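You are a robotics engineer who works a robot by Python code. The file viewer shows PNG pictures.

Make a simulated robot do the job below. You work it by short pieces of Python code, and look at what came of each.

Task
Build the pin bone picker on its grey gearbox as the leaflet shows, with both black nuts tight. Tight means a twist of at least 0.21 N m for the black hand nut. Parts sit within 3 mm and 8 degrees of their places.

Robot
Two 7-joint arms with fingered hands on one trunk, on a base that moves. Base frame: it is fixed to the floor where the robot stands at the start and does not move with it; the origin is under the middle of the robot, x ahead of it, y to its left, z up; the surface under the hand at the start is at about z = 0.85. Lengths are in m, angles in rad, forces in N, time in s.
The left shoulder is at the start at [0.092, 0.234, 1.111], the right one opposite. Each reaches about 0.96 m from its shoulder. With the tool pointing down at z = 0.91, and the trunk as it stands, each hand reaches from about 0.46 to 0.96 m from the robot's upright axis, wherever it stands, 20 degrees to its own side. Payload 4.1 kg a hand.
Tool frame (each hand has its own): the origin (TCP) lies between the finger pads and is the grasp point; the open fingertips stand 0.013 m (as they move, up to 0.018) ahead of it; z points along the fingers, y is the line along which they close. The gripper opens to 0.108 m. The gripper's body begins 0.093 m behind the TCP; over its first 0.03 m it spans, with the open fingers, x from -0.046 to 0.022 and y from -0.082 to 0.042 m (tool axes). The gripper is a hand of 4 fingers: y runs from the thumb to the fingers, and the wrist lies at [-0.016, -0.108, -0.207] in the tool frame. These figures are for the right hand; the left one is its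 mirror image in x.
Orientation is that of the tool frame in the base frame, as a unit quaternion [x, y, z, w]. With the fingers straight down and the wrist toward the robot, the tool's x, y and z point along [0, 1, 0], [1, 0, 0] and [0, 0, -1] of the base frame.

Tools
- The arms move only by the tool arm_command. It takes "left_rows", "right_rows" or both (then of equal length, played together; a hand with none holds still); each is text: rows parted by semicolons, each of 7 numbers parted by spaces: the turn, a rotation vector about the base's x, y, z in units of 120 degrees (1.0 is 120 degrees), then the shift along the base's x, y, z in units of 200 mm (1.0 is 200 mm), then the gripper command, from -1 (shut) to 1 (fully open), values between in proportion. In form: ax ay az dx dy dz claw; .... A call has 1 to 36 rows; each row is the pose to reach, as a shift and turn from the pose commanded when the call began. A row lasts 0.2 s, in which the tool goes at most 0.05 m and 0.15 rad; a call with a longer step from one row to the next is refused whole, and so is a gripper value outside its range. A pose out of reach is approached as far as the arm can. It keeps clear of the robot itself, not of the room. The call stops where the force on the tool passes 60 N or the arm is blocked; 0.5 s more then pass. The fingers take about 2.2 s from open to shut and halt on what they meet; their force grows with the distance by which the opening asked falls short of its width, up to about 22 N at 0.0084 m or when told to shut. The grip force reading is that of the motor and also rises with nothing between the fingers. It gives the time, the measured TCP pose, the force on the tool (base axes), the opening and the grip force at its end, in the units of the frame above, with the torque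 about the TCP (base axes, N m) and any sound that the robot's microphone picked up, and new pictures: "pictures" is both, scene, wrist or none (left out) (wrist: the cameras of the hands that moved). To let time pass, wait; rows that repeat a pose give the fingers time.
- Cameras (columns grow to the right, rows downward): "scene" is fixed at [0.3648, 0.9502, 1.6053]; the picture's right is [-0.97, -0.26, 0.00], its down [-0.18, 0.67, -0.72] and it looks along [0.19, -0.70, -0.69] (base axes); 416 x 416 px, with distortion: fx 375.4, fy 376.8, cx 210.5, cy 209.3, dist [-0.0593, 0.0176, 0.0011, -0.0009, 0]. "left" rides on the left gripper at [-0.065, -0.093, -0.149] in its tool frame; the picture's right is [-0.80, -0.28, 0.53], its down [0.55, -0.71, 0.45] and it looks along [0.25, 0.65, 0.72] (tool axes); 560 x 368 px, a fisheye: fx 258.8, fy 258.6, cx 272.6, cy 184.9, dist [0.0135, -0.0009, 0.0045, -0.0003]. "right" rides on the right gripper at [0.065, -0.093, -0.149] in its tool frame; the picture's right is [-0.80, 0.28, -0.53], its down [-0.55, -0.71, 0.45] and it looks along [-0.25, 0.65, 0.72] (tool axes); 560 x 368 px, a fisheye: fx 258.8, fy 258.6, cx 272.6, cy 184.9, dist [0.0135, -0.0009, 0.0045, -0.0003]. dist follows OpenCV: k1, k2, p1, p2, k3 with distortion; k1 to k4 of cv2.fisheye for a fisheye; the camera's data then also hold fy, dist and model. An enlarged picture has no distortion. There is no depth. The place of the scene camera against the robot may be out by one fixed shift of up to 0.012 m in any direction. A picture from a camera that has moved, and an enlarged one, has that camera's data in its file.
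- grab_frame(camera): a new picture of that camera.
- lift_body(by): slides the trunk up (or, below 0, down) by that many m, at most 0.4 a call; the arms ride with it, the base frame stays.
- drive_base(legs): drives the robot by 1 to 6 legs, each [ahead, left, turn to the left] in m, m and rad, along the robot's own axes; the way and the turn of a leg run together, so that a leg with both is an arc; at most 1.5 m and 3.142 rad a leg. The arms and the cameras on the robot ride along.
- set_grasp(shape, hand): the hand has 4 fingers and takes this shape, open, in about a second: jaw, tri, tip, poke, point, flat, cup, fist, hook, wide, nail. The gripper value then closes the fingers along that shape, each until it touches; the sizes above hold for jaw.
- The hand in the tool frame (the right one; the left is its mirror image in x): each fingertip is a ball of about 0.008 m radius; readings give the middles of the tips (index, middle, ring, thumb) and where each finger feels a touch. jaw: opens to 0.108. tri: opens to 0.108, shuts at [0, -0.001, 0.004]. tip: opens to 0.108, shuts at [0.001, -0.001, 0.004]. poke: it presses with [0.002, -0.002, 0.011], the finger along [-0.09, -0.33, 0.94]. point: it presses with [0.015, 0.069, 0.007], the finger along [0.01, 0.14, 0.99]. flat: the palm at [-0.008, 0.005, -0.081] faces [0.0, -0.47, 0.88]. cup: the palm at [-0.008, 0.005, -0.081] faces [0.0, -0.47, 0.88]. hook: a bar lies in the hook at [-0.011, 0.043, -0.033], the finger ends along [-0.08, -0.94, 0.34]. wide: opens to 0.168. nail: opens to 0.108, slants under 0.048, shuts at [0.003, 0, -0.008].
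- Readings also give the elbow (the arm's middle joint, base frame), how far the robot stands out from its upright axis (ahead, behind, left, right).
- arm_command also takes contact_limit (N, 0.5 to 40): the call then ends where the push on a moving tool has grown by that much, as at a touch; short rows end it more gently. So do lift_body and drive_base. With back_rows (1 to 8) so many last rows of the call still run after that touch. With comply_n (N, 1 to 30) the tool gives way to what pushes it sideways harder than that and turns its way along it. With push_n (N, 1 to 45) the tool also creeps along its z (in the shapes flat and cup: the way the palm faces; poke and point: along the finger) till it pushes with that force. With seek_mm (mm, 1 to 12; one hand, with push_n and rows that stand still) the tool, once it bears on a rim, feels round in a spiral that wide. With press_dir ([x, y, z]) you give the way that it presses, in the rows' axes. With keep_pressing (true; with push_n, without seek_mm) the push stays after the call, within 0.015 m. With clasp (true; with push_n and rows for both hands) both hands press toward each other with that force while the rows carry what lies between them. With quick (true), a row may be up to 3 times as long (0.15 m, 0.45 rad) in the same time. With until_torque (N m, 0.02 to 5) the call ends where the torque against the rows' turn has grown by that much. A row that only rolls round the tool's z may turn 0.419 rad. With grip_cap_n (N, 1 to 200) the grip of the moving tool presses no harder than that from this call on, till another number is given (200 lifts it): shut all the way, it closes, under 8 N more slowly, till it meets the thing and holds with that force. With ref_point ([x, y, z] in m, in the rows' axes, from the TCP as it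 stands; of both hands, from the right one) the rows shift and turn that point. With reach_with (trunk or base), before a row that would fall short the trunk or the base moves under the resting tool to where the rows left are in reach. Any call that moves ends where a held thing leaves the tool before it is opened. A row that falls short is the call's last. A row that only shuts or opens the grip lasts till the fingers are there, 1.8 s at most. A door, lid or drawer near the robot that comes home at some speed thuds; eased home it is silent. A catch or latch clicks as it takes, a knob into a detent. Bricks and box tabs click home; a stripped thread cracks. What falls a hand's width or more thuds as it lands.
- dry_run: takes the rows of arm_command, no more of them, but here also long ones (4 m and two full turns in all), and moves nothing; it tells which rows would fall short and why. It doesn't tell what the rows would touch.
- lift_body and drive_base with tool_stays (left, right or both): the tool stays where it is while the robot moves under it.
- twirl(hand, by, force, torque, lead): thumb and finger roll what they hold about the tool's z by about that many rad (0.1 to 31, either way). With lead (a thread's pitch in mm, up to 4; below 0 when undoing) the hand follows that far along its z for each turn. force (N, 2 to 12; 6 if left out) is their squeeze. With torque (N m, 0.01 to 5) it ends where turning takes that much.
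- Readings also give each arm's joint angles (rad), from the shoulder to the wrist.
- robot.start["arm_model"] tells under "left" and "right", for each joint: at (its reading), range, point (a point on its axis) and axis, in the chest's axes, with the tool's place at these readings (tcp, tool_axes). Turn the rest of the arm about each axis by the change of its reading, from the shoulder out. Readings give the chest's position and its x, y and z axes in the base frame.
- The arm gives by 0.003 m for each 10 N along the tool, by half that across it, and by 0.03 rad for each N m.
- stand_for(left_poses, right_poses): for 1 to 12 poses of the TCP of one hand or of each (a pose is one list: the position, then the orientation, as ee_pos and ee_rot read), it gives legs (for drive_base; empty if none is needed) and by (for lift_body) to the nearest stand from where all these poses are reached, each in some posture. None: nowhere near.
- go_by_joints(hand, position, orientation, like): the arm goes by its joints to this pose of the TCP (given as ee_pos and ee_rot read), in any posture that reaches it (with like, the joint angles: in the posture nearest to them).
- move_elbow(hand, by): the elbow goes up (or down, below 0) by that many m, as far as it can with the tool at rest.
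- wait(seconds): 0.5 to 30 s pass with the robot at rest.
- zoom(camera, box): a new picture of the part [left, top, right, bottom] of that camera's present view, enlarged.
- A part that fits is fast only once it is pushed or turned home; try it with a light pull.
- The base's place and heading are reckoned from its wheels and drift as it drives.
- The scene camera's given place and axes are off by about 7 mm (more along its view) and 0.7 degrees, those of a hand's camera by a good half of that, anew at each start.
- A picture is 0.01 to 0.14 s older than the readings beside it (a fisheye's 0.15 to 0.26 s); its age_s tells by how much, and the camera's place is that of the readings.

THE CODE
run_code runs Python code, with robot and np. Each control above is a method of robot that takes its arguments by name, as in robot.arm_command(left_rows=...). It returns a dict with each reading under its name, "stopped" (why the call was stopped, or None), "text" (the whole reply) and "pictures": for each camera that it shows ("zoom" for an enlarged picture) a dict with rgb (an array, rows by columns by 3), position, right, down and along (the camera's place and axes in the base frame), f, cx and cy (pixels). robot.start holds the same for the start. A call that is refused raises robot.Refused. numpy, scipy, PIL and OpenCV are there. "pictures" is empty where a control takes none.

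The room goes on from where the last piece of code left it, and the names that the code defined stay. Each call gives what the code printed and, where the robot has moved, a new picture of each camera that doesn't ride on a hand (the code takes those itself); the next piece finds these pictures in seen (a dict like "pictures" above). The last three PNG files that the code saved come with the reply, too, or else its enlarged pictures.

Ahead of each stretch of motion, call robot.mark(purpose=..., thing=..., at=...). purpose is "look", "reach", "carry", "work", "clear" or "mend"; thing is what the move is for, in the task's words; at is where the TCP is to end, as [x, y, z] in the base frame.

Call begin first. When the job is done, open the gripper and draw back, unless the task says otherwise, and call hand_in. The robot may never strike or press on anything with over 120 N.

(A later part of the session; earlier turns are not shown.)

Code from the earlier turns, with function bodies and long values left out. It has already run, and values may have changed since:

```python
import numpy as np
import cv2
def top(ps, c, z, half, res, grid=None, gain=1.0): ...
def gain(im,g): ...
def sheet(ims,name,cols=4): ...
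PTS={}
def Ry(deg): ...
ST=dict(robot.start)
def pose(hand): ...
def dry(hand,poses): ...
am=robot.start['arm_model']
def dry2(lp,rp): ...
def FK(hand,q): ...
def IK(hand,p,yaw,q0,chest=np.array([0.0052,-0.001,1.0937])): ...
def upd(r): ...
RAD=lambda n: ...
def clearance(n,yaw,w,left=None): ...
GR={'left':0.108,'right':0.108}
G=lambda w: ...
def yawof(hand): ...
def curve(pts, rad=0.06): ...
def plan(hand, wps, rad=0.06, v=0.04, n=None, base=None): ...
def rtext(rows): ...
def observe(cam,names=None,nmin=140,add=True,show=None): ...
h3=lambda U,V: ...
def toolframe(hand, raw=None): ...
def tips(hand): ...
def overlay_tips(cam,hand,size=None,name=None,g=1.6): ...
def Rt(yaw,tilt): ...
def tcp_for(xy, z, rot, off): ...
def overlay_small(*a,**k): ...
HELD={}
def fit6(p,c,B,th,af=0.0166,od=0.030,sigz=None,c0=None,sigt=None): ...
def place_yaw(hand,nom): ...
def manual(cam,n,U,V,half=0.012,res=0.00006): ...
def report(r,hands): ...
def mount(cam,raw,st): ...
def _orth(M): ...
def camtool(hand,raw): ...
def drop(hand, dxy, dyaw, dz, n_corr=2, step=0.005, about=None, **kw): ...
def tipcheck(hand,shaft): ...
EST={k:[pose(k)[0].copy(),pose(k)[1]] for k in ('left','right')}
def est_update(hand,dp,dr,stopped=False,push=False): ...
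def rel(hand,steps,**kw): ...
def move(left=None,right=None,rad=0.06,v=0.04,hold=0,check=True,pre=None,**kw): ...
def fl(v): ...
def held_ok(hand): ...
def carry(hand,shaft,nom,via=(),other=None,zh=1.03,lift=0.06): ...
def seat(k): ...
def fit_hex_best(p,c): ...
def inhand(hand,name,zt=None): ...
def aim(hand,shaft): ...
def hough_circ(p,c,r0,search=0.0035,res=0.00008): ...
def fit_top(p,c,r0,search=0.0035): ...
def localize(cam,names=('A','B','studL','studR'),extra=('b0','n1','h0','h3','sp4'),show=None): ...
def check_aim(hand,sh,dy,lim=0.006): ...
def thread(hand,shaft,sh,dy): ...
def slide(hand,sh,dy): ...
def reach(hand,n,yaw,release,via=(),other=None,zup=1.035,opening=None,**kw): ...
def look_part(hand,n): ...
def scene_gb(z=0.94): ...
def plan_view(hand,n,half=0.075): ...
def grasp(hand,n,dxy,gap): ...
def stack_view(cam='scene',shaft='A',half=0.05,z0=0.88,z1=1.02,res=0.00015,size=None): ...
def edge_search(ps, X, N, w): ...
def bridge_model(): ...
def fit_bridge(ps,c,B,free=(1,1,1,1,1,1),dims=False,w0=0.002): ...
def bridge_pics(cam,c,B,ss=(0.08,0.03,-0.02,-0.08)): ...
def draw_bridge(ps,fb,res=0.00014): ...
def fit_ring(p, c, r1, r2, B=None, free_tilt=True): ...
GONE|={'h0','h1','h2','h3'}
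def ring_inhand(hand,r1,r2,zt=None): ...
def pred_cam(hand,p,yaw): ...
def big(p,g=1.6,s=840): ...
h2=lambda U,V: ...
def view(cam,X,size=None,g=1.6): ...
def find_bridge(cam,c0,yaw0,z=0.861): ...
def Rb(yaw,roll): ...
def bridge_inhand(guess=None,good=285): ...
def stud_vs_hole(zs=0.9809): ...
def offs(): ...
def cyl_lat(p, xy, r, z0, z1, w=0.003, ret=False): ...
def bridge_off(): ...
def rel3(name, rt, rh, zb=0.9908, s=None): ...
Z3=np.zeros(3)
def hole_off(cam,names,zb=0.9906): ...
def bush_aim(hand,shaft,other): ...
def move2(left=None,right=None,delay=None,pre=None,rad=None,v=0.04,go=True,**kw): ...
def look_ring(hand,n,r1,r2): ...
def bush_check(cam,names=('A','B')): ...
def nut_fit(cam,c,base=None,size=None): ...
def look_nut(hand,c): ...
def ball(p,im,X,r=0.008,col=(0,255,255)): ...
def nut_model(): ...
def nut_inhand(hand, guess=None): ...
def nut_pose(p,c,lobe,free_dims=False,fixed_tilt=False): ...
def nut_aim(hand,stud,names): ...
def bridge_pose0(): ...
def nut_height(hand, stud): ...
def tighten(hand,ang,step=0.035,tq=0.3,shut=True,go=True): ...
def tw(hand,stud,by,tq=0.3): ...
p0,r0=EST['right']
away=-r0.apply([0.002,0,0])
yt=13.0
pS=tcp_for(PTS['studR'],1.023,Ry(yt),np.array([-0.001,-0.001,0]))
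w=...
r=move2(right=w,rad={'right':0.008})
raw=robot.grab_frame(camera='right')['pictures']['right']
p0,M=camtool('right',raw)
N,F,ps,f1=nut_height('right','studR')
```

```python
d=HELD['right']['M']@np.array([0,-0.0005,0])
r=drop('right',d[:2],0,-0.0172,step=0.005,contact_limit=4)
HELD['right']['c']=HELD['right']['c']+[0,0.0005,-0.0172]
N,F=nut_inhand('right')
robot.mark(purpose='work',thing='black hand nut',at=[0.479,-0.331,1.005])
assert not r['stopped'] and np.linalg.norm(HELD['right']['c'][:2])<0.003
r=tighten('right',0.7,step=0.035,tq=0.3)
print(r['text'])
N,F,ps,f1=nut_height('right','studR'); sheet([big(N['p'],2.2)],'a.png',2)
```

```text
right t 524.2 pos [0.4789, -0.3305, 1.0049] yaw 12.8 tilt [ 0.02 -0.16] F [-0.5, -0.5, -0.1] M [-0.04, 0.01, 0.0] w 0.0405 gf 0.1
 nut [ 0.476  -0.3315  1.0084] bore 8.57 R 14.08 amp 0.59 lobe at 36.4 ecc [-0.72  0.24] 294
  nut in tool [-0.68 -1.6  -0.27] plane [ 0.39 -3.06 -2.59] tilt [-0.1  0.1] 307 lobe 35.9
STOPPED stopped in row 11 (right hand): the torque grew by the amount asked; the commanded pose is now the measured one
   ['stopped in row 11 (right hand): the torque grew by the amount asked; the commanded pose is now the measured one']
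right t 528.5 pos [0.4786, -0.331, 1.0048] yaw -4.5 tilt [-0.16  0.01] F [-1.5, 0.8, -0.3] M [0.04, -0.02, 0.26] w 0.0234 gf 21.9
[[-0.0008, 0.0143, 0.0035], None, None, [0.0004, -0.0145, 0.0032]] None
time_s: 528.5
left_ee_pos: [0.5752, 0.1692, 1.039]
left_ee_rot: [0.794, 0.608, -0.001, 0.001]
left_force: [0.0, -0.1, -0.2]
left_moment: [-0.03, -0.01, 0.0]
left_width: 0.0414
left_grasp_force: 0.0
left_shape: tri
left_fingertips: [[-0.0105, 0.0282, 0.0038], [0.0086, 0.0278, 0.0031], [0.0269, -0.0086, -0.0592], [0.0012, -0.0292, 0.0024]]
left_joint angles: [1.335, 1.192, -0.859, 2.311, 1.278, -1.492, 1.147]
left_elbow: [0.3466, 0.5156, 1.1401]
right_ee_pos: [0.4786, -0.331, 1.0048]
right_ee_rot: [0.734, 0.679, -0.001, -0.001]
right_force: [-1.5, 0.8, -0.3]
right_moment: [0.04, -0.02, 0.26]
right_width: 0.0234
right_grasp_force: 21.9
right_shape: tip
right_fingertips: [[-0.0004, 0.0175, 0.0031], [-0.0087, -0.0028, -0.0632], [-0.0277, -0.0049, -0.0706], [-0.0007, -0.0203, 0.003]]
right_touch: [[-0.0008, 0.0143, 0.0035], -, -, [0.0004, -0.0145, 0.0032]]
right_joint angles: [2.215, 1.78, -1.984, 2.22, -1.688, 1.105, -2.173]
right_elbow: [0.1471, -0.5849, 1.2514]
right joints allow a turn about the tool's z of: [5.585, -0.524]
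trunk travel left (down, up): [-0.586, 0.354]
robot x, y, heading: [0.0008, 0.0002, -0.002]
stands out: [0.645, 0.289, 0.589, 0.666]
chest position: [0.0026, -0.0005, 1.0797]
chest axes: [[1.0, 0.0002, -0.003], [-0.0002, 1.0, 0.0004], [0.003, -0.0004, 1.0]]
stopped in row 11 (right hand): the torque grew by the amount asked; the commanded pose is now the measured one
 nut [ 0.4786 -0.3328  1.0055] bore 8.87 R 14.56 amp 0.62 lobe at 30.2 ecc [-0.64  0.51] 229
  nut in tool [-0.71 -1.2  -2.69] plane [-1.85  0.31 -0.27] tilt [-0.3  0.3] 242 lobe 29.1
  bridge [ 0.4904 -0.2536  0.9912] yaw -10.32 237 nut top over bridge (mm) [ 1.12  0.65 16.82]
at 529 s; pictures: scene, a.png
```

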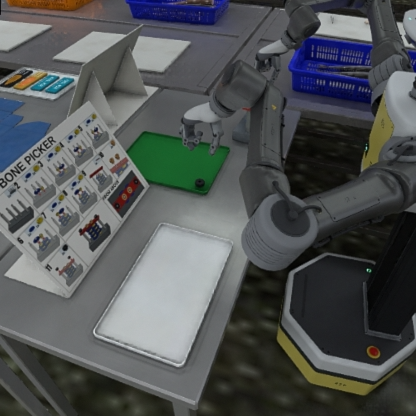

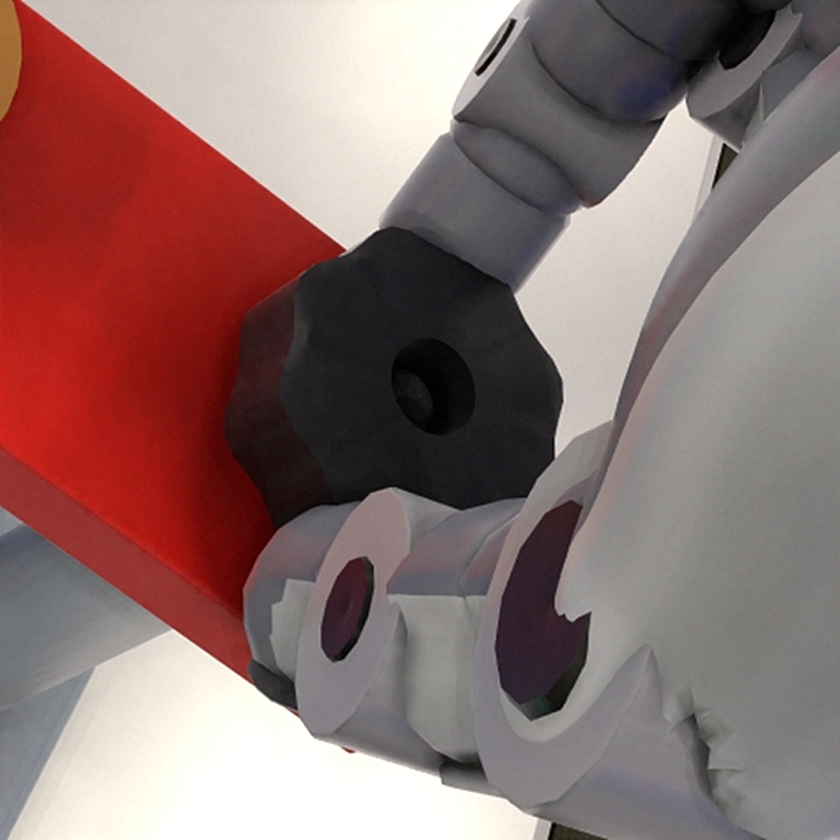

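```python
r=tighten('right',0.18,step=0.02,tq=0.1,shut=False)
N,F,ps,f1=nut_height('right','studR'); sheet([big(N['p'],2.2)],'a.png',2)
```

```text
STOPPED stopped in row 4 (right hand): the torque grew by the amount asked; the commanded pose is now the measured one
   ['stopped in row 4 (right hand): the torque grew by the amount asked; the commanded pose is now the measured one']
right t 529.9 pos [0.4784, -0.3309, 1.0048] yaw -6.8 tilt [-0.32  0.02] F [0.6, -0.7, 0.4] M [0.02, -0.02, 0.31] w 0.0231 gf 21.8
[[-0.0001, 0.0143, 0.0031], None, None, [0.0003, -0.0152, 0.003]] None
 nut [ 0.4781 -0.3304  1.0079] bore 8.68 R 14.27 amp 0.61 lobe at 29.1 ecc [-0.63  0.53] 221
  nut in tool [-0.68 -1.13 -2.85] plane [-0.75 -1.04 -2.69] tilt [-0.2 -0.3] 232 lobe 28.4
  bridge [ 0.4905 -0.2519  0.9912] yaw -9.77 237 nut top over bridge (mm) [ 1.04  0.34 16.86]
at 530 s; pictures: scene, a.png
```

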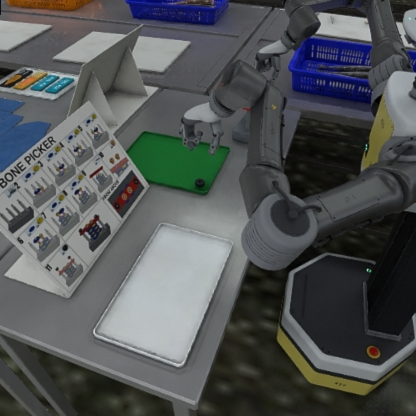

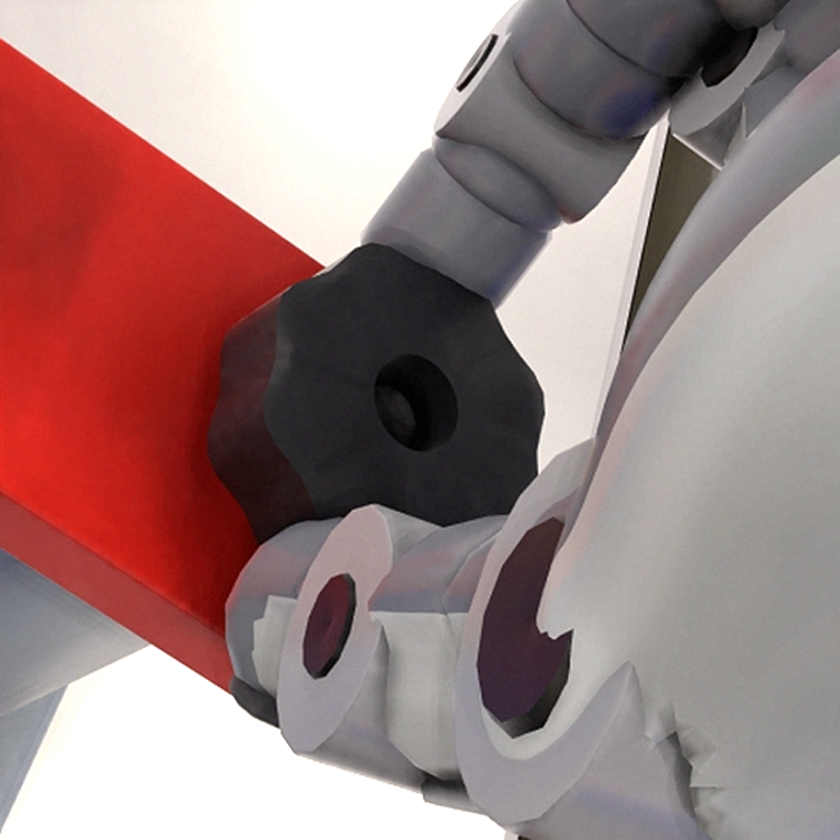

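```python
ch=np.array(ST['chest position'])
print(np.array(am['left']['range']).round(2).tolist())
for hand,q0,y0 in (('left',np.array([1.656,0.295,-1.147,1.951,1.052,-1.447,1.314]),-40),('right',np.array([1.592,1.496,-1.103,2.22,-1.737,1.492,-1.852]),-10)):
    for sgn in (1,-1):
        q=q0.copy()
        for dy in range(0,301,30):
            yaw=y0+sgn*dy; q,m,el=IK(hand,np.r_[PTS['studL'][:2],1.007],yaw,q,ch)
            print(hand,yaw,q.round(2),'margin %.2f'%m,el.round(2))
            if m<-0.05: break
```

```text
[[-1.15, 2.97], [-0.4, 2.57], [-2.57, 2.57], [0.03, 2.51], [-2.86, 2.86], [-2.01, 2.01], [-3.0, 3.0]]
left -40 [ 1.88  0.53 -1.41  2.04  1.22 -1.14  1.37] margin 0.47 [0.45 0.25 1.24]
left -10 [ 2.09  0.44 -1.56  2.01  1.33 -1.3   1.92] margin 0.51 [0.42 0.19 1.3 ]
left 20 [ 2.29  0.29 -1.67  1.85  1.65 -1.4   2.3 ] margin 0.60 [0.37 0.12 1.34]
left 50 [ 2.42  0.13 -1.78  1.59  2.04 -1.51  2.54] margin 0.46 [0.33 0.05 1.35]
left 80 [ 2.44 -0.03 -1.88  1.26  2.39 -1.69  2.76] margin 0.25 [0.32 0.01 1.33]
left 110 [ 2.37 -0.12 -1.96  0.93  2.66 -1.9   3.07] margin -0.07 [ 0.33 -0.02  1.29]
left -40 [ 1.88  0.53 -1.41  2.04  1.22 -1.14  1.37] margin 0.47 [0.45 0.25 1.24]
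left -70 [ 1.72  0.55 -1.24  1.97  1.42 -1.01  0.66] margin 0.54 [0.46 0.28 1.19]
left -100 [ 1.61  0.47 -1.04  1.77  1.77 -1.14 -0.1 ] margin 0.74 [0.47 0.26 1.14]
left -130 [ 1.63  0.35 -0.97  1.5   2.07 -1.4  -0.75] margin 0.60 [0.47 0.21 1.14]
left -160 [ 1.77  0.23 -1.09  1.18  2.32 -1.67 -1.34] margin 0.33 [0.46 0.15 1.18]
left -190 [ 1.95  0.08 -1.3   0.91  2.47 -1.93 -1.93] margin 0.08 [0.43 0.08 1.21]
left -220 [ 2.09 -0.04 -1.5   0.83  2.48 -2.07 -2.51] margin -0.07 [0.39 0.03 1.23]
right -10 [ 1.99  1.25 -1.6   2.17 -1.75  1.34 -1.6 ] margin 0.34 [ 0.31 -0.48  1.29]
right 20 [ 1.74  1.4  -1.38  2.15 -1.65  1.09 -2.27] margin 0.37 [ 0.29 -0.53  1.24]
right 50 [ 1.09  1.24 -0.62  2.   -1.5   1.3  -3.01] margin -0.01 [ 0.31 -0.55  1.1 ]
right 80 [ 0.93  0.9  -0.28  1.81 -1.44  1.69 -3.57] margin -0.57 [ 0.36 -0.49  0.99]
right -10 [ 1.99  1.25 -1.6   2.17 -1.75  1.34 -1.6 ] margin 0.34 [ 0.31 -0.48  1.29]
right -40 [ 2.17  1.06 -1.83  2.08 -1.61  1.51 -1.1 ] margin 0.44 [ 0.34 -0.41  1.34]
right -70 [ 2.24  0.91 -1.98  1.91 -1.37  1.61 -0.72] margin 0.40 [ 0.35 -0.36  1.36]
right -100 [ 2.24  0.82 -2.09  1.73 -1.11  1.7  -0.41] margin 0.30 [ 0.37 -0.33  1.36]
right -130 [ 2.17  0.81 -2.13  1.59 -0.87  1.78 -0.06] margin 0.23 [ 0.38 -0.33  1.34]
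right -160 [ 2.06  0.87 -2.07  1.51 -0.69  1.79  0.36] margin 0.21 [ 0.39 -0.36  1.3 ]
right -190 [ 1.91  0.99 -1.91  1.51 -0.58  1.7   0.85] margin 0.30 [ 0.39 -0.41  1.27]
right -220 [ 1.74  1.13 -1.68  1.59 -0.59  1.51  1.34] margin 0.50 [ 0.37 -0.47  1.23]
right -250 [ 1.62  1.27 -1.51  1.72 -0.68  1.24  1.83] margin 0.76 [ 0.33 -0.51  1.2 ]
right -280 [ 1.76  1.4  -1.68  1.9  -0.79  0.9   2.32] margin 0.61 [ 0.29 -0.53  1.24]
right -310 [ 2.22  1.41 -2.2   2.05 -1.01  0.57  2.98] margin 0.03 [ 0.25 -0.51  1.31]
at 530 s; pictures: none, as the robot has not moved
```

```python
N0=nut_fit('left',PTS['n0']+[0,0,0.0008]); F=nut_pose(N0['p'],N0['c'],N0['lobe']); print(F['c'],F['lobe'],F['tilt'])
p,_=view('left',PTS['n0'],size=130); im=top(p,PTS['n0'][:2],0.866,0.05,0.000125,0.01,1.5).copy()
yn=44.5; e=np.array([np.cos(np.radians(yn)),np.sin(np.radians(yn))])
for s in (1,-1):
    q=s*e*0.0265; cv2.circle(im,(int(400-q[1]/0.000125),int(400-q[0]/0.000125)),64,(255,0,0),1)
sheet([im],'a.png',1)
pR=EST['right'][0]
WL=[(np.r_[PTS['n0'][:2]+[-0.005,0.012],0.99],25,0.075),(np.r_[PTS['n0'][:2],0.93],yn,0.09)]
WR=[(np.r_[pR[:2],1.05],-7,None),(np.array([0.68,-0.47,1.06]),-20,0.06)]
move2(left=WL,right=WR,pre={'right':[0.040]},delay={'left':2},rad={'right':0.022},go=False)
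```

```text
nut [0.6029 0.1058 0.873 ] bore 8.65 R 14.37 amp 0.65 lobe at 21.9 ecc [-0.47  0.09] 355
[0.6024 0.1059 0.8741] 21.872517133594975 [ 0.0721 -0.0029]
DRY: every row is in reach
left fingertips at the last pose, as now bent (base frame): [[0.63, 0.12, 0.925], [0.616, 0.134, 0.925], [0.578, 0.121, 0.988], [0.581, 0.089, 0.926]]
right fingertips at the last pose, as now bent (base frame): [[0.697, -0.476, 1.057], [0.674, -0.477, 1.123], [0.666, -0.493, 1.131], [0.661, -0.464, 1.057]] {'left': 13, 'right': 11}
at 530 s; pictures: scene, a.png
```

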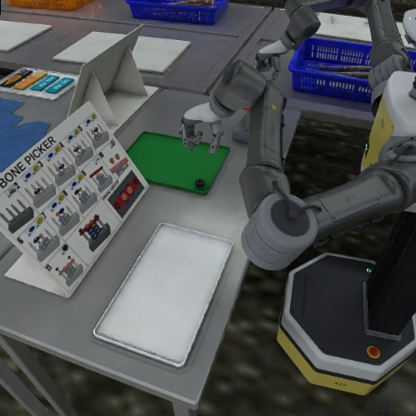

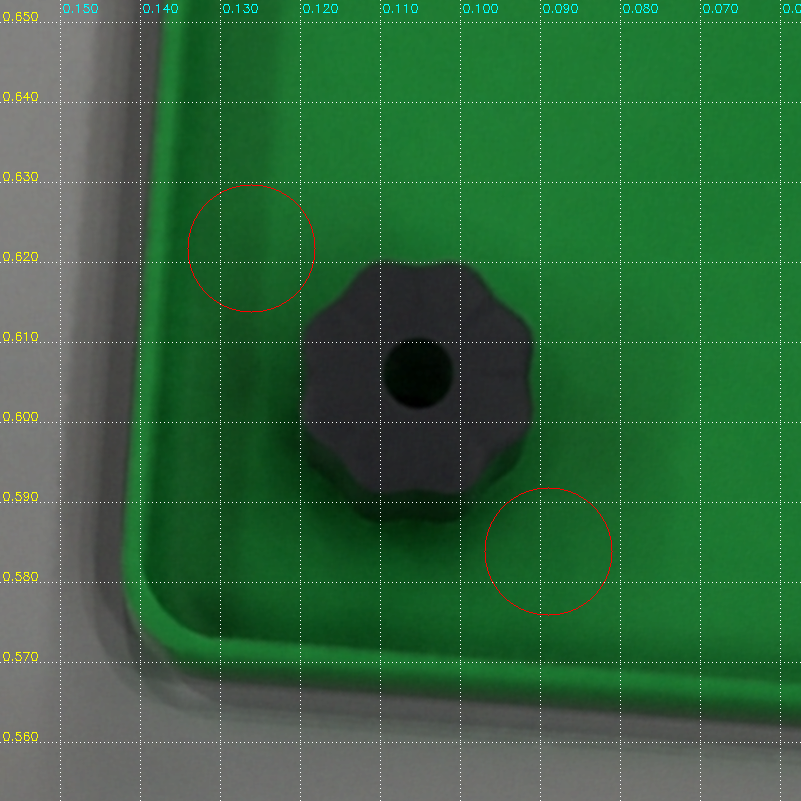

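```python
PTS['n0']=np.array([0.6027,0.1068,0.8730])
robot.mark(purpose='reach',thing='black hand nut',at=[0.603,0.107,0.870])
WL=[(np.r_[PTS['n0'][:2]+[-0.005,0.012],0.99],25,0.075),(np.r_[PTS['n0'][:2],0.93],yn,0.09)]
WR=[(np.r_[pR[:2],1.05],-7,None),(np.array([0.70,-0.47,1.05]),-18,0.06)]
r=move2(left=WL,right=WR,pre={'right':[0.040]},rad={'right':0.022},delay={'left':1})
r=upd(robot.set_grasp(shape='tip',hand='left')); GR['left']=0.108; print(r['left_fingertips'],r['left_joint angles'])
N=look_nut('left',PTS['n0'])
_,i3=view('scene',PTS['B'],size=70)
sheet([big(N['p'],2.2),i3],'a.png',2)
```

```text
left t 534.3 pos [0.6019, 0.1055, 0.926] yaw 44.6 tilt [-0.02  0.26] F [0.6, 0.9, -0.8] M [0.02, 0.01, 0.01] w 0.0915 gf 0.0
right t 534.3 pos [0.7022, -0.4702, 1.0504] yaw -18.4 tilt [0. 0.] F [0.6, 0.3, -0.2] M [0.01, 0.01, 0.0] w 0.0606 gf 0.1
   err mm [-0.8 -1.3 -4. ] rows 12
   err mm [ 2.2 -0.2  0.4] rows 12
[[-0.0008, 0.0613, 0.0034], [0.0105, -0.0037, -0.0486], [0.0269, -0.0086, -0.0592], [0.0066, -0.0603, 0.0018]] [1.696, 0.817, -1.522, 2.135, 1.274, -1.796, 2.41]
 nut [0.6043 0.1058 0.873 ] bore 8.63 R 14.29 amp 0.63 lobe at 21.9 ecc [-0.1  -0.54] 357
  nut in tool [-0.05  0.59 53.05] picture TCP [0.6038 0.105  0.926 ] valley vs yaw -0.1
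at 535 s; pictures: scene, a.png
```

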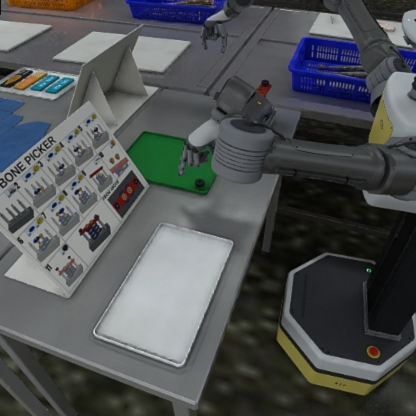

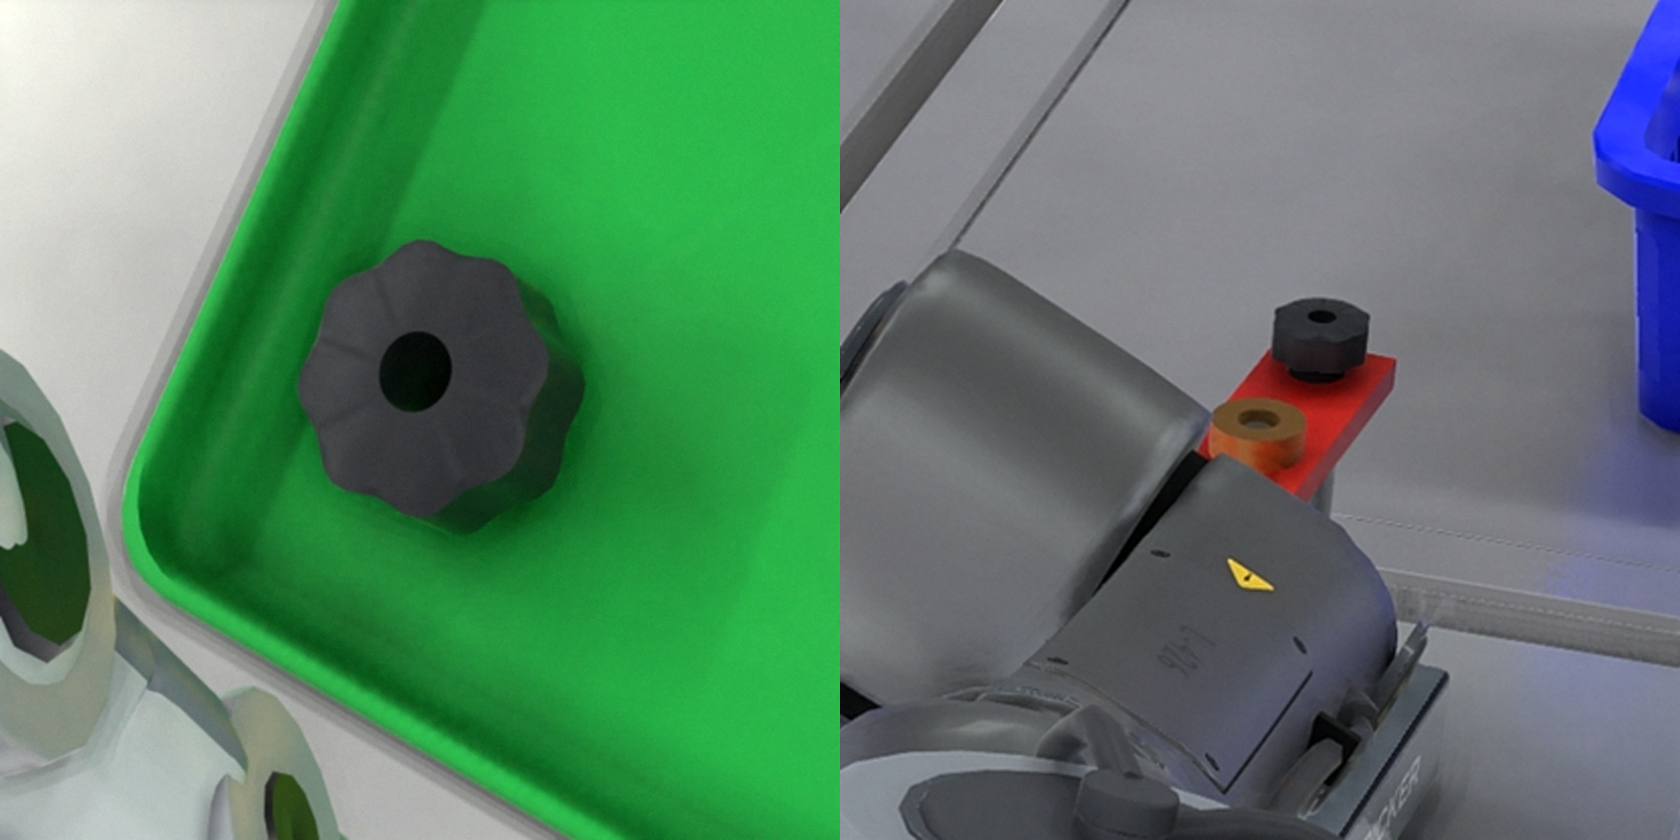

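```python
d=N['M']@np.array([-0.0004,0.0004,0])
st=[([d[0]*min(1,k/3),d[1]*min(1,k/3),-0.036*s],None,0.108-(0.108-0.037)*min(1,k/7)) for k,s in zip(range(1,10),[0.06,0.16,0.3,0.45,0.6,0.74,0.86,0.95,1])]
t=robot.dry_run(left_rows=rtext([(np.array([0,0,-0.057]),Z3,0.037)]))['text']; print(t)
r=rel('left',st); print(r['left_fingertips'],r['left_joint angles'])
N=look_nut('left',PTS['n0']); F=nut_pose(N['p'],N['c'],N['lobe']); ct=N['M'].T@(F['c']-N['p0']); print('full fit in tool',ct*1e3)
sheet([big(N['p'],2.2)],'a.png',2)
```

```text
every row is in reach
left fingertips at the last pose, as now bent (base frame): [[0.646, 0.15, 0.869], [0.593, 0.111, 0.922], [0.578, 0.121, 0.931], [0.554, 0.069, 0.87]]
left t 537.5 pos [0.6036, 0.1074, 0.8943] yaw 44.6 tilt [-0.02  0.26] F [-0.6, -0.2, 0.5] M [0.02, 0.02, -0.01] w 0.038 gf 1.9
[[-0.0009, 0.0241, 0.0037], [0.0085, -0.0039, -0.0509], [0.0277, -0.0077, -0.0602], [0.0014, -0.0269, 0.0028]] [1.665, 0.798, -1.587, 2.135, 1.216, -1.754, 2.445]
 nut [0.605  0.1057 0.873 ] bore 8.66 R 14.28 amp 0.60 lobe at 21.6 ecc [-0.14 -0.63] 315
  nut in tool [-0.08  0.56 20.8 ] picture TCP [0.6046 0.1053 0.8938] valley vs yaw -0.5
full fit in tool [ 0.1552  0.8963 21.3518]
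at 538 s; pictures: scene, a.png
```

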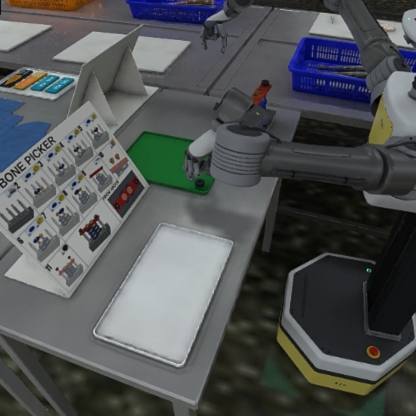

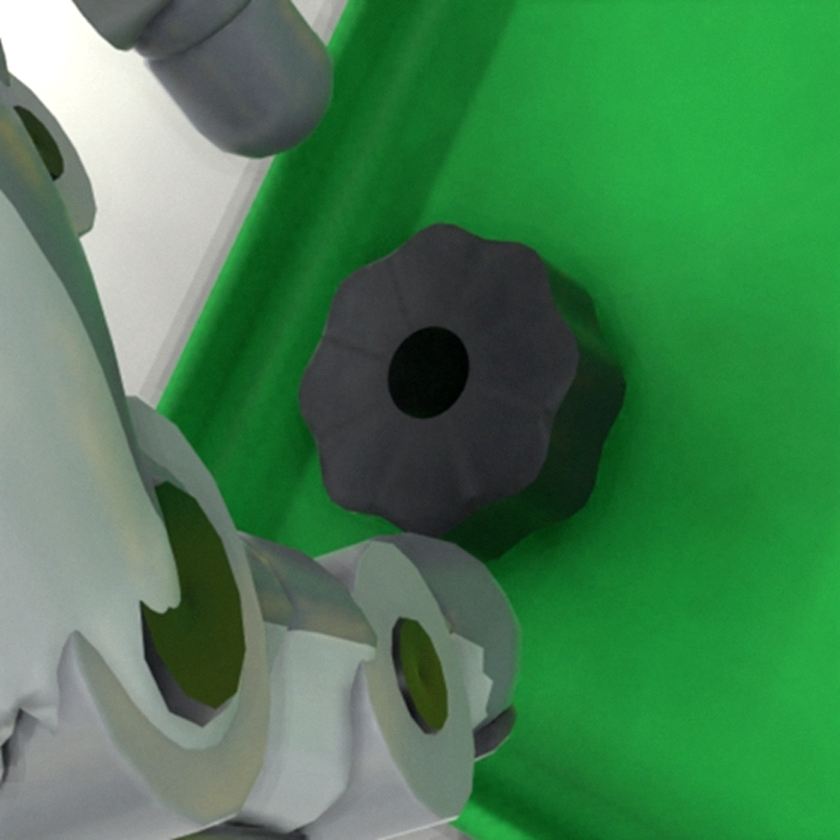

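```python
d=N['M']@np.array([0,0.0007,0])
r=drop('left',d[:2],0,-0.0235,step=0.005,contact_limit=4); print(r['stopped'],r['left_fingertips'],r.get('left_touch'))
N,F=nut_inhand('left',np.array([0,0,-0.0025]))
sheet([big(N['p'],2.2)],'a.png',2)
```

```text
left t 538.9 pos [0.6041, 0.1077, 0.8692] yaw 44.5 tilt [0.03 0.36] F [-1.5, 1.3, 0.5] M [-0.02, -0.03, 0.01] w 0.0366 gf 0.1
None [[0.0002, 0.0264, 0.0042], [0.0085, -0.0039, -0.0509], [0.0277, -0.0077, -0.0602], [0.0014, -0.0269, 0.0028]] None
 nut [0.6036 0.1056 0.8707] bore 8.62 R 14.20 amp 0.61 lobe at 21.8 ecc [-0.1  -0.71] 291
  nut in tool [-0.02  0.65 -1.34] plane [-0.57 -0.13 -2.5 ] tilt [ 0.2 -0.5] 309 lobe 21.9
at 539 s; pictures: scene, a.png
```

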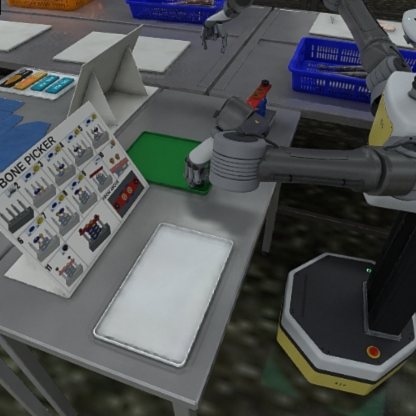

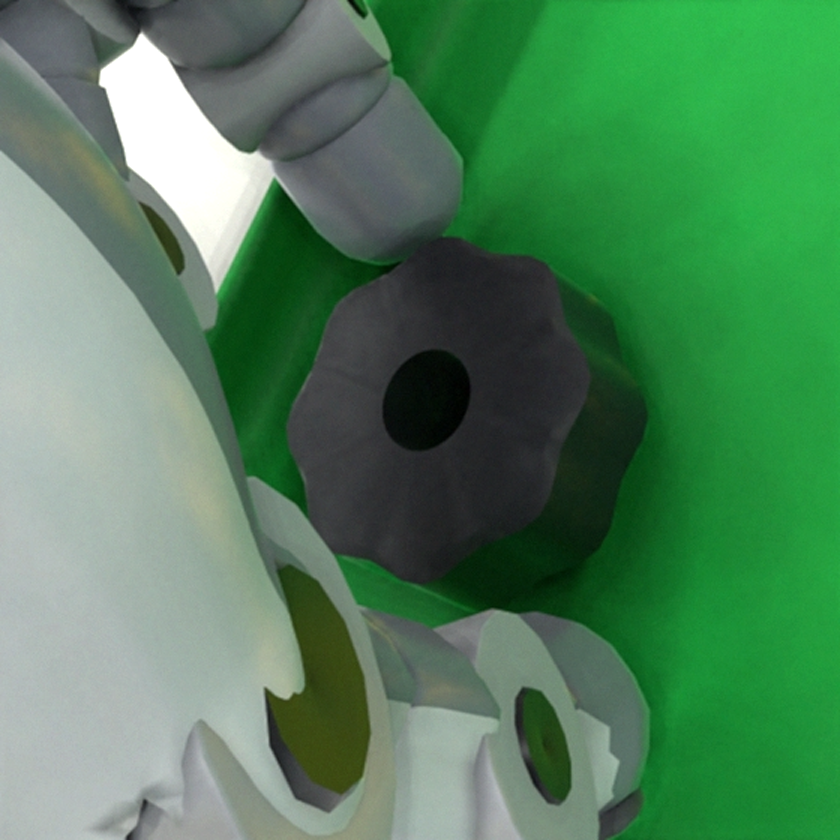

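```python
D=np.array([0,0,-0.0012])
r=rel('left',[(D,None,0.032),(D,None,0.026),(D,None,0.0208),(D,None,0.0208)],grip_cap_n=200)
print(r['left_fingertips'],r.get('left_touch'))
N,F=nut_inhand('left')
sheet([big(N['p'],2.2)],'a.png',2)
```

```text
left t 540.8 pos [0.6028, 0.1086, 0.868] yaw 44.6 tilt [-0.08  0.41] F [-0.5, 0.4, 0.1] M [0.0, -0.01, -0.02] w 0.0256 gf 15.0
[[0.0005, 0.0205, 0.0039], [0.0093, -0.0044, -0.0604], [0.0271, -0.0053, -0.0685], [0.0003, -0.0178, 0.0029]] [[-0.0002, 0.0157, 0.004], None, None, [0.0015, -0.0135, 0.0032]]
 nut [0.6051 0.1087 0.8707] bore 8.83 R 14.41 amp 0.63 lobe at 18.5 ecc [-0.04 -0.87] 232
  nut in tool [-1.66  1.2  -4.46] plane [-0.25  3.18 -1.33] tilt [1.  0.5] 259 lobe 19.9
at 541 s; pictures: scene, a.png
```

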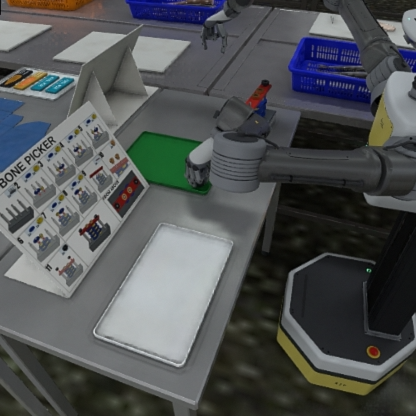

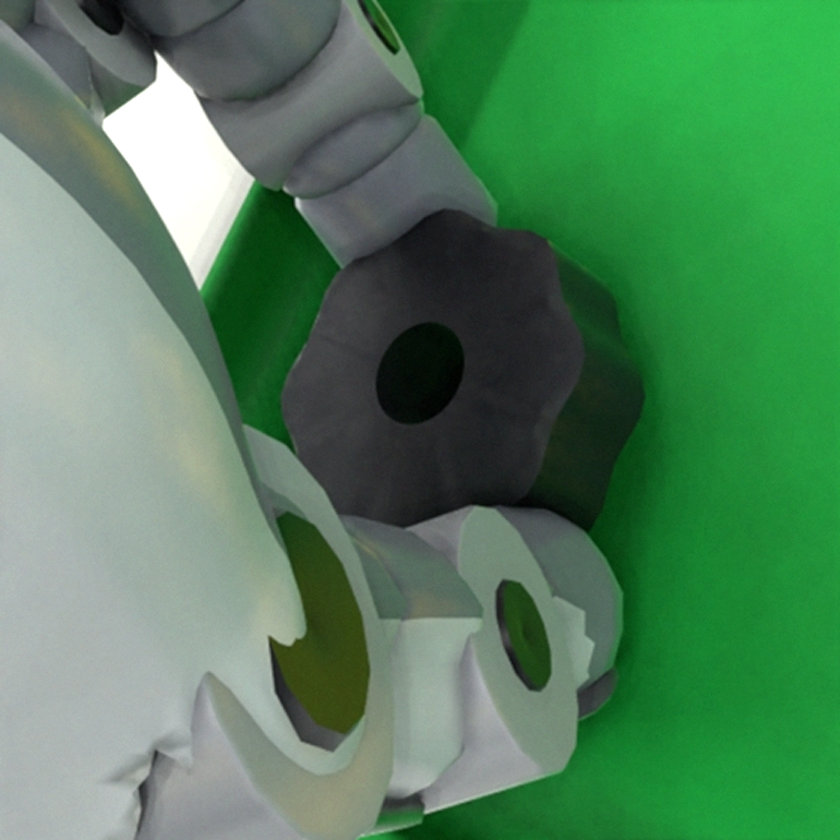

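```python
GONE.add('n0'); yn=38.0
pS=tcp_for(PTS['studL'],1.025,Ry(yn),np.array([-0.001,0.001,0])); p0=EST['left'][0]
robot.mark(purpose='carry',thing='black hand nut',at=fl(np.r_[pS[:2],1.009]))
r=move2(left=[(np.r_[p0[:2],0.96],44.5,None),(np.r_[0.56,-0.02,1.045],41,None),(np.r_[pS[:2]+[0.003,0.01],1.047],yn,None),(pS,yn,None)],rad={'left':[0.05,0.08,0.02]})
print(r['left_joint angles'],r['left_elbow'],r.get('left_touch'),r['left_fingertips'])
def nut_aim(hand,stud,names):
    N,F=nut_inhand(hand); dt=localize(hand,names=names,extra=()); H=HELD[hand]
    bot=H['world']-0.017*H['B'][:,2]; sh=PTS[stud]+dt-bot; print('  shift of nut bottom to stud top',(sh*1e3).round(2),'top z %.4f'%(H['world'][2]-dt[2]))
    return N,sh
N,sh=nut_aim('left','studL',('studL','A','B','studR'))
raw=robot.grab_frame(camera='left')['pictures']['left']
sheet([big(N['p'],2.2),cv2.resize(gain(raw['rgb'],1.5),None,fx=2,fy=2)],'a.png',2)
```

```text
left t 544.0 pos [0.5077, -0.1705, 1.0236] yaw 37.9 tilt [-0.26 -0.  ] F [-1.1, -0.2, 0.6] M [0.01, 0.01, -0.02] w 0.0266 gf 14.3
   err mm [ 1.9  2.9 -1.4] rows 13
[2.213, 0.248, -1.527, 1.733, 1.742, -1.693, 2.503] [0.3903, 0.1081, 1.3184] [[-0.0009, 0.0149, 0.0038], None, None, [0.0001, -0.0125, 0.0028]] [[0.0, 0.0195, 0.0042], [0.0094, -0.0037, -0.0629], [0.0274, -0.0046, -0.0715], [0.0014, -0.019, 0.0031]]
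 nut [ 0.5086 -0.1738  1.0272] bore 8.61 R 13.97 amp 0.64 lobe at 12.2 ecc [-0.03 -0.87] 213
  nut in tool [-1.32  1.08 -4.06] plane [-1.49  0.8  -4.45] tilt [0.7 1. ] 269 lobe 13.6
  localize [-0.24 -1.82 -0.19] [('A', 0.06, 0.9200000166893005), ('B', 0.07, 0.9200000166893005), ('studR', 0.12, 0.9200000166893005)]
  shift of nut bottom to stud top [-1.57 -1.6  -7.03] top z 1.0270
at 544 s; pictures: scene
```

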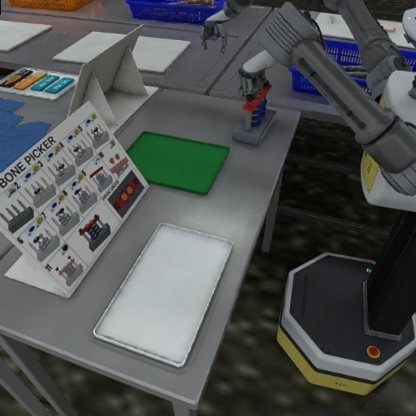

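```python
o,n_,im=cyl_lat(N['p'],PTS['studL'][:2],0.004,0.9912,0.993,w=0.003); print(o,n_,'nut lateral',1e3*n_@(HELD['left']['world']-PTS['studL'])[:2])
_,i0=view('scene',PTS['studL']+[0,0,0.005],size=30)
r=drop('left',[-0.0011,-0.0011],0,-0.005,step=0.003,contact_limit=3)
N,sh=nut_aim('left','studL',('A','B','studR'))
_,i1=view('scene',PTS['studL']+[0,0,0.005],size=30)
sheet([cv2.resize(x,(660,660),interpolation=cv2.INTER_AREA) for x in (big(N['p'],2.2),i0,i1)],'a.png',3)
```

```text
[-0.3474  0.0974] [-0.9602  0.2795] nut lateral -1.4545896365423943
left t 545.1 pos [0.506, -0.1747, 1.0171] yaw 37.9 tilt [-0.2  -0.16] F [1.5, 0.2, -0.4] M [0.01, 0.0, 0.0] w 0.0266 gf 14.1
 nut [ 0.5079 -0.1766  1.0228] bore 8.65 R 14.02 amp 0.65 lobe at 12.3 ecc [-0.05 -0.86] 211
  nut in tool [-1.31  1.09 -4.05] plane [-1.31  1.05 -4.06] tilt [0.7 0.9] 270 lobe 13.7
  localize [ 0.7  -1.77 -1.05] [('A', 0.1, 0.9300000071525574), ('B', 0.05, 0.9200000166893005), ('studR', 0.13, 0.9200000166893005)]
  shift of nut bottom to stud top [ 0.17  1.5  -3.86] top z 1.0238
at 545 s; pictures: scene, a.png
```

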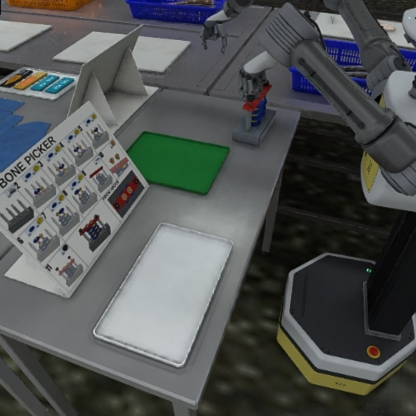

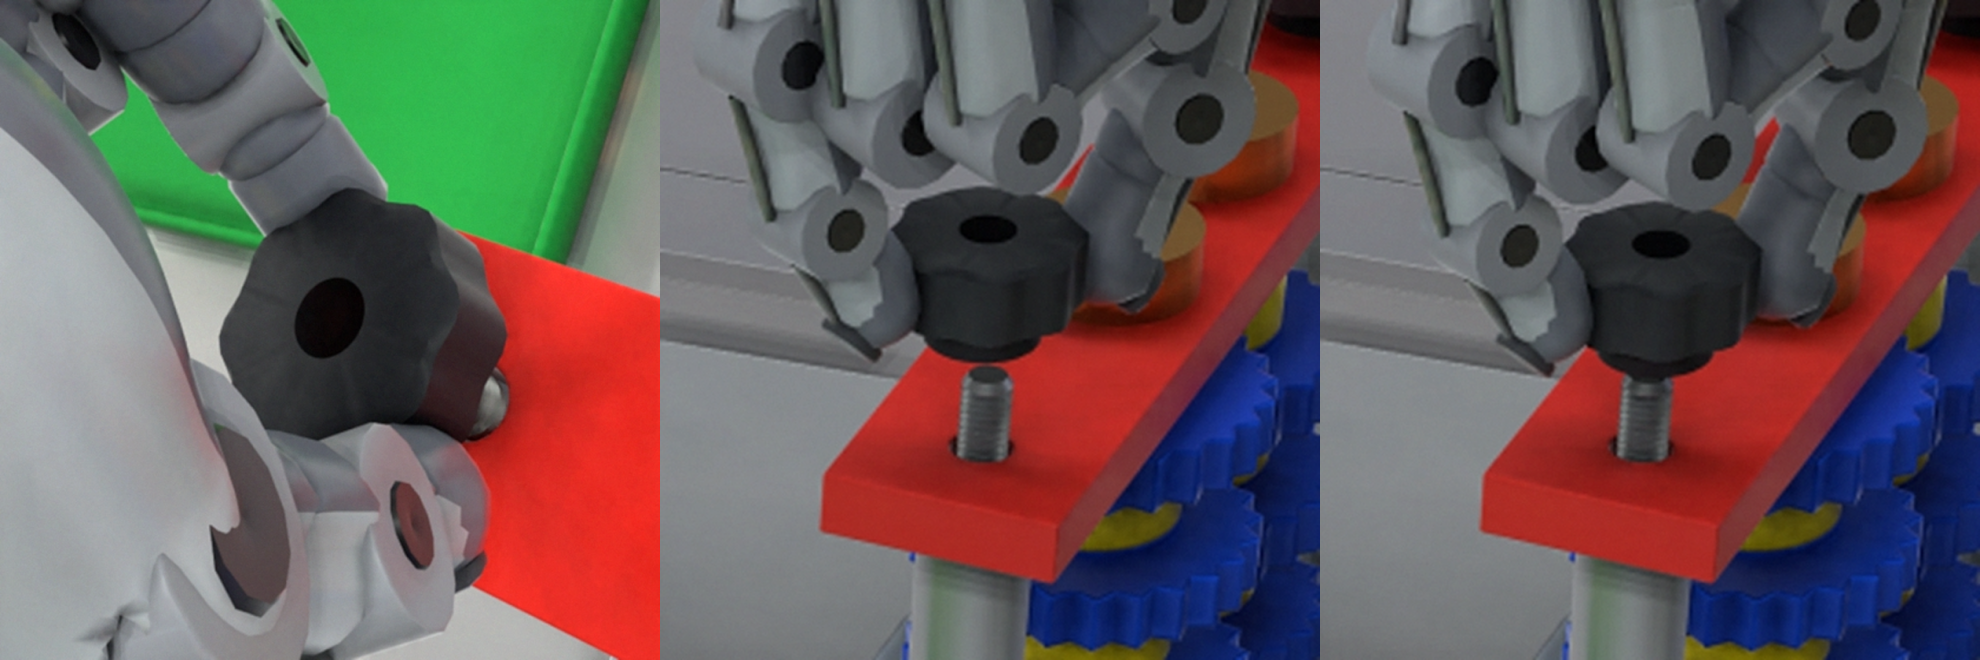

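```python
r=drop('left',[0.0,0.0004],0,-0.0135,step=0.0015,contact_limit=3)
print(r.get('left_touch'))
N,sh=nut_aim('left','studL',('A','B','studR'))
_,i1=view('scene',PTS['studL']+[0,0,0.005],size=30)
sheet([big(N['p'],2.2),i1],'a.png',3)
```

```text
STOPPED stopped in row 6 (left hand): the force on the tool changed by as much as was asked; the commanded pose now lies on the row's line, as far along as the tool got
   ["stopped in row 6 (left hand): the force on the tool changed by as much as was asked; the commanded pose now lies on the row's line, as far along as the tool got"]
left t 546.8 pos [0.5058, -0.1754, 1.0153] yaw 37.9 tilt [-0.2  -0.16] F [0.2, -0.5, 1.0] M [-0.03, 0.0, -0.02] w 0.0257 gf 14.9
[[-0.0018, 0.0143, 0.0044], None, None, [0.0013, -0.0132, 0.0028]]
 nut [ 0.5081 -0.1751  1.0201] bore 8.72 R 14.22 amp 0.65 lobe at 13.1 ecc [-0.21 -0.82] 221
  nut in tool [-1.28  0.81 -4.61] plane [-1.03  1.15 -4.05] tilt [1.1 0.1] 266 lobe 14.5
  localize [0.51 0.78 0.15] [('A', 0.08, 0.9200000166893005), ('B', 0.06, 0.9300000071525574), ('studR', 0.13, 0.9200000166893005)]
  shift of nut bottom to stud top [ 0.06  2.73 -0.55] top z 1.0205
at 547 s; pictures: scene, a.png
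```

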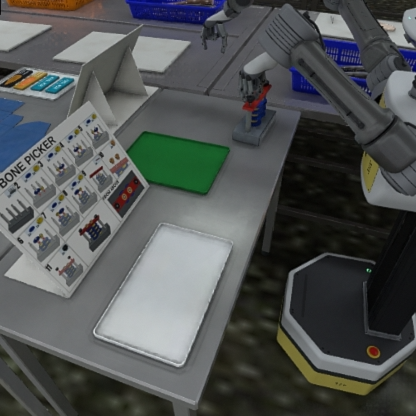

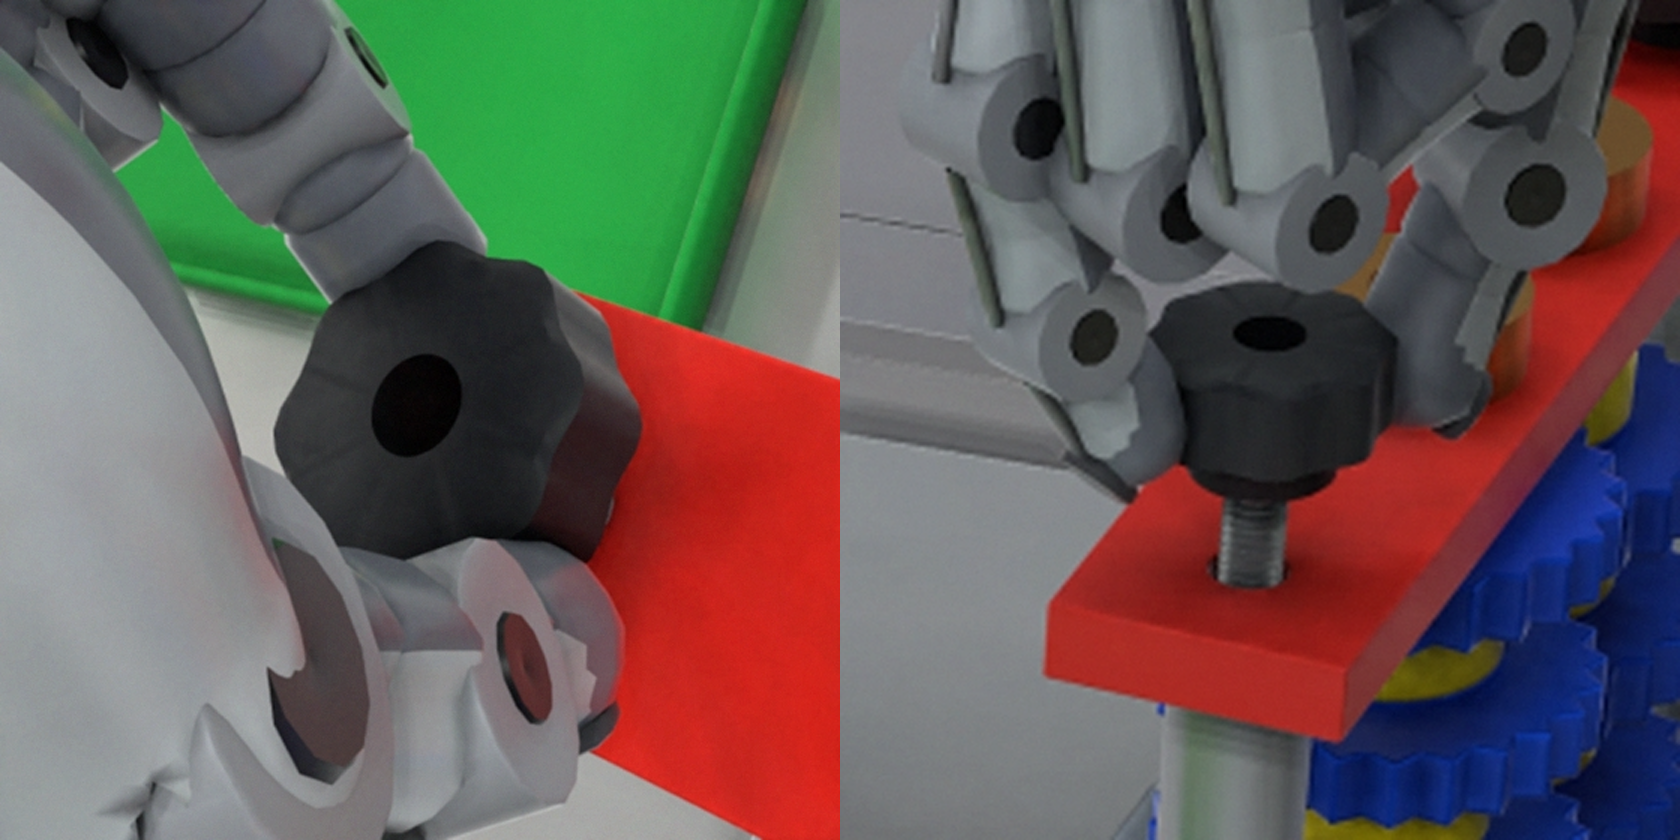

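```python
r=rel('left',[([0,0.0007,0.0008],None,None),([0.0001,0.0016,0.0008],None,None)])
N,sh=nut_aim('left','studL',('A','B','studR'))
_,i1=view('scene',PTS['studL']+[0,0,0.005],size=30)
sheet([big(N['p'],2.2),i1],'a.png',3)
```

```text
left t 547.7 pos [0.5062, -0.1724, 1.0166] yaw 37.9 tilt [-0.2  -0.16] F [-1.0, 0.2, -1.2] M [-0.01, 0.02, -0.02] w 0.0246 gf 11.2
 nut [ 0.5081 -0.1734  1.0198] bore 8.62 R 14.08 amp 0.64 lobe at 14.0 ecc [-0.23 -0.83] 223
  nut in tool [-1.05  1.22 -4.15] plane [-1.27  0.9  -4.61] tilt [1.  0.6] 259 lobe 15.2
  localize [ 0.75 -0.06 -0.85] [('A', 0.07, 0.9300000071525574), ('B', 0.06, 0.9300000071525574), ('studR', 0.13, 0.9200000166893005)]
  shift of nut bottom to stud top [ 0.04 -0.37 -0.22] top z 1.0202
at 548 s; pictures: scene, a.png
```

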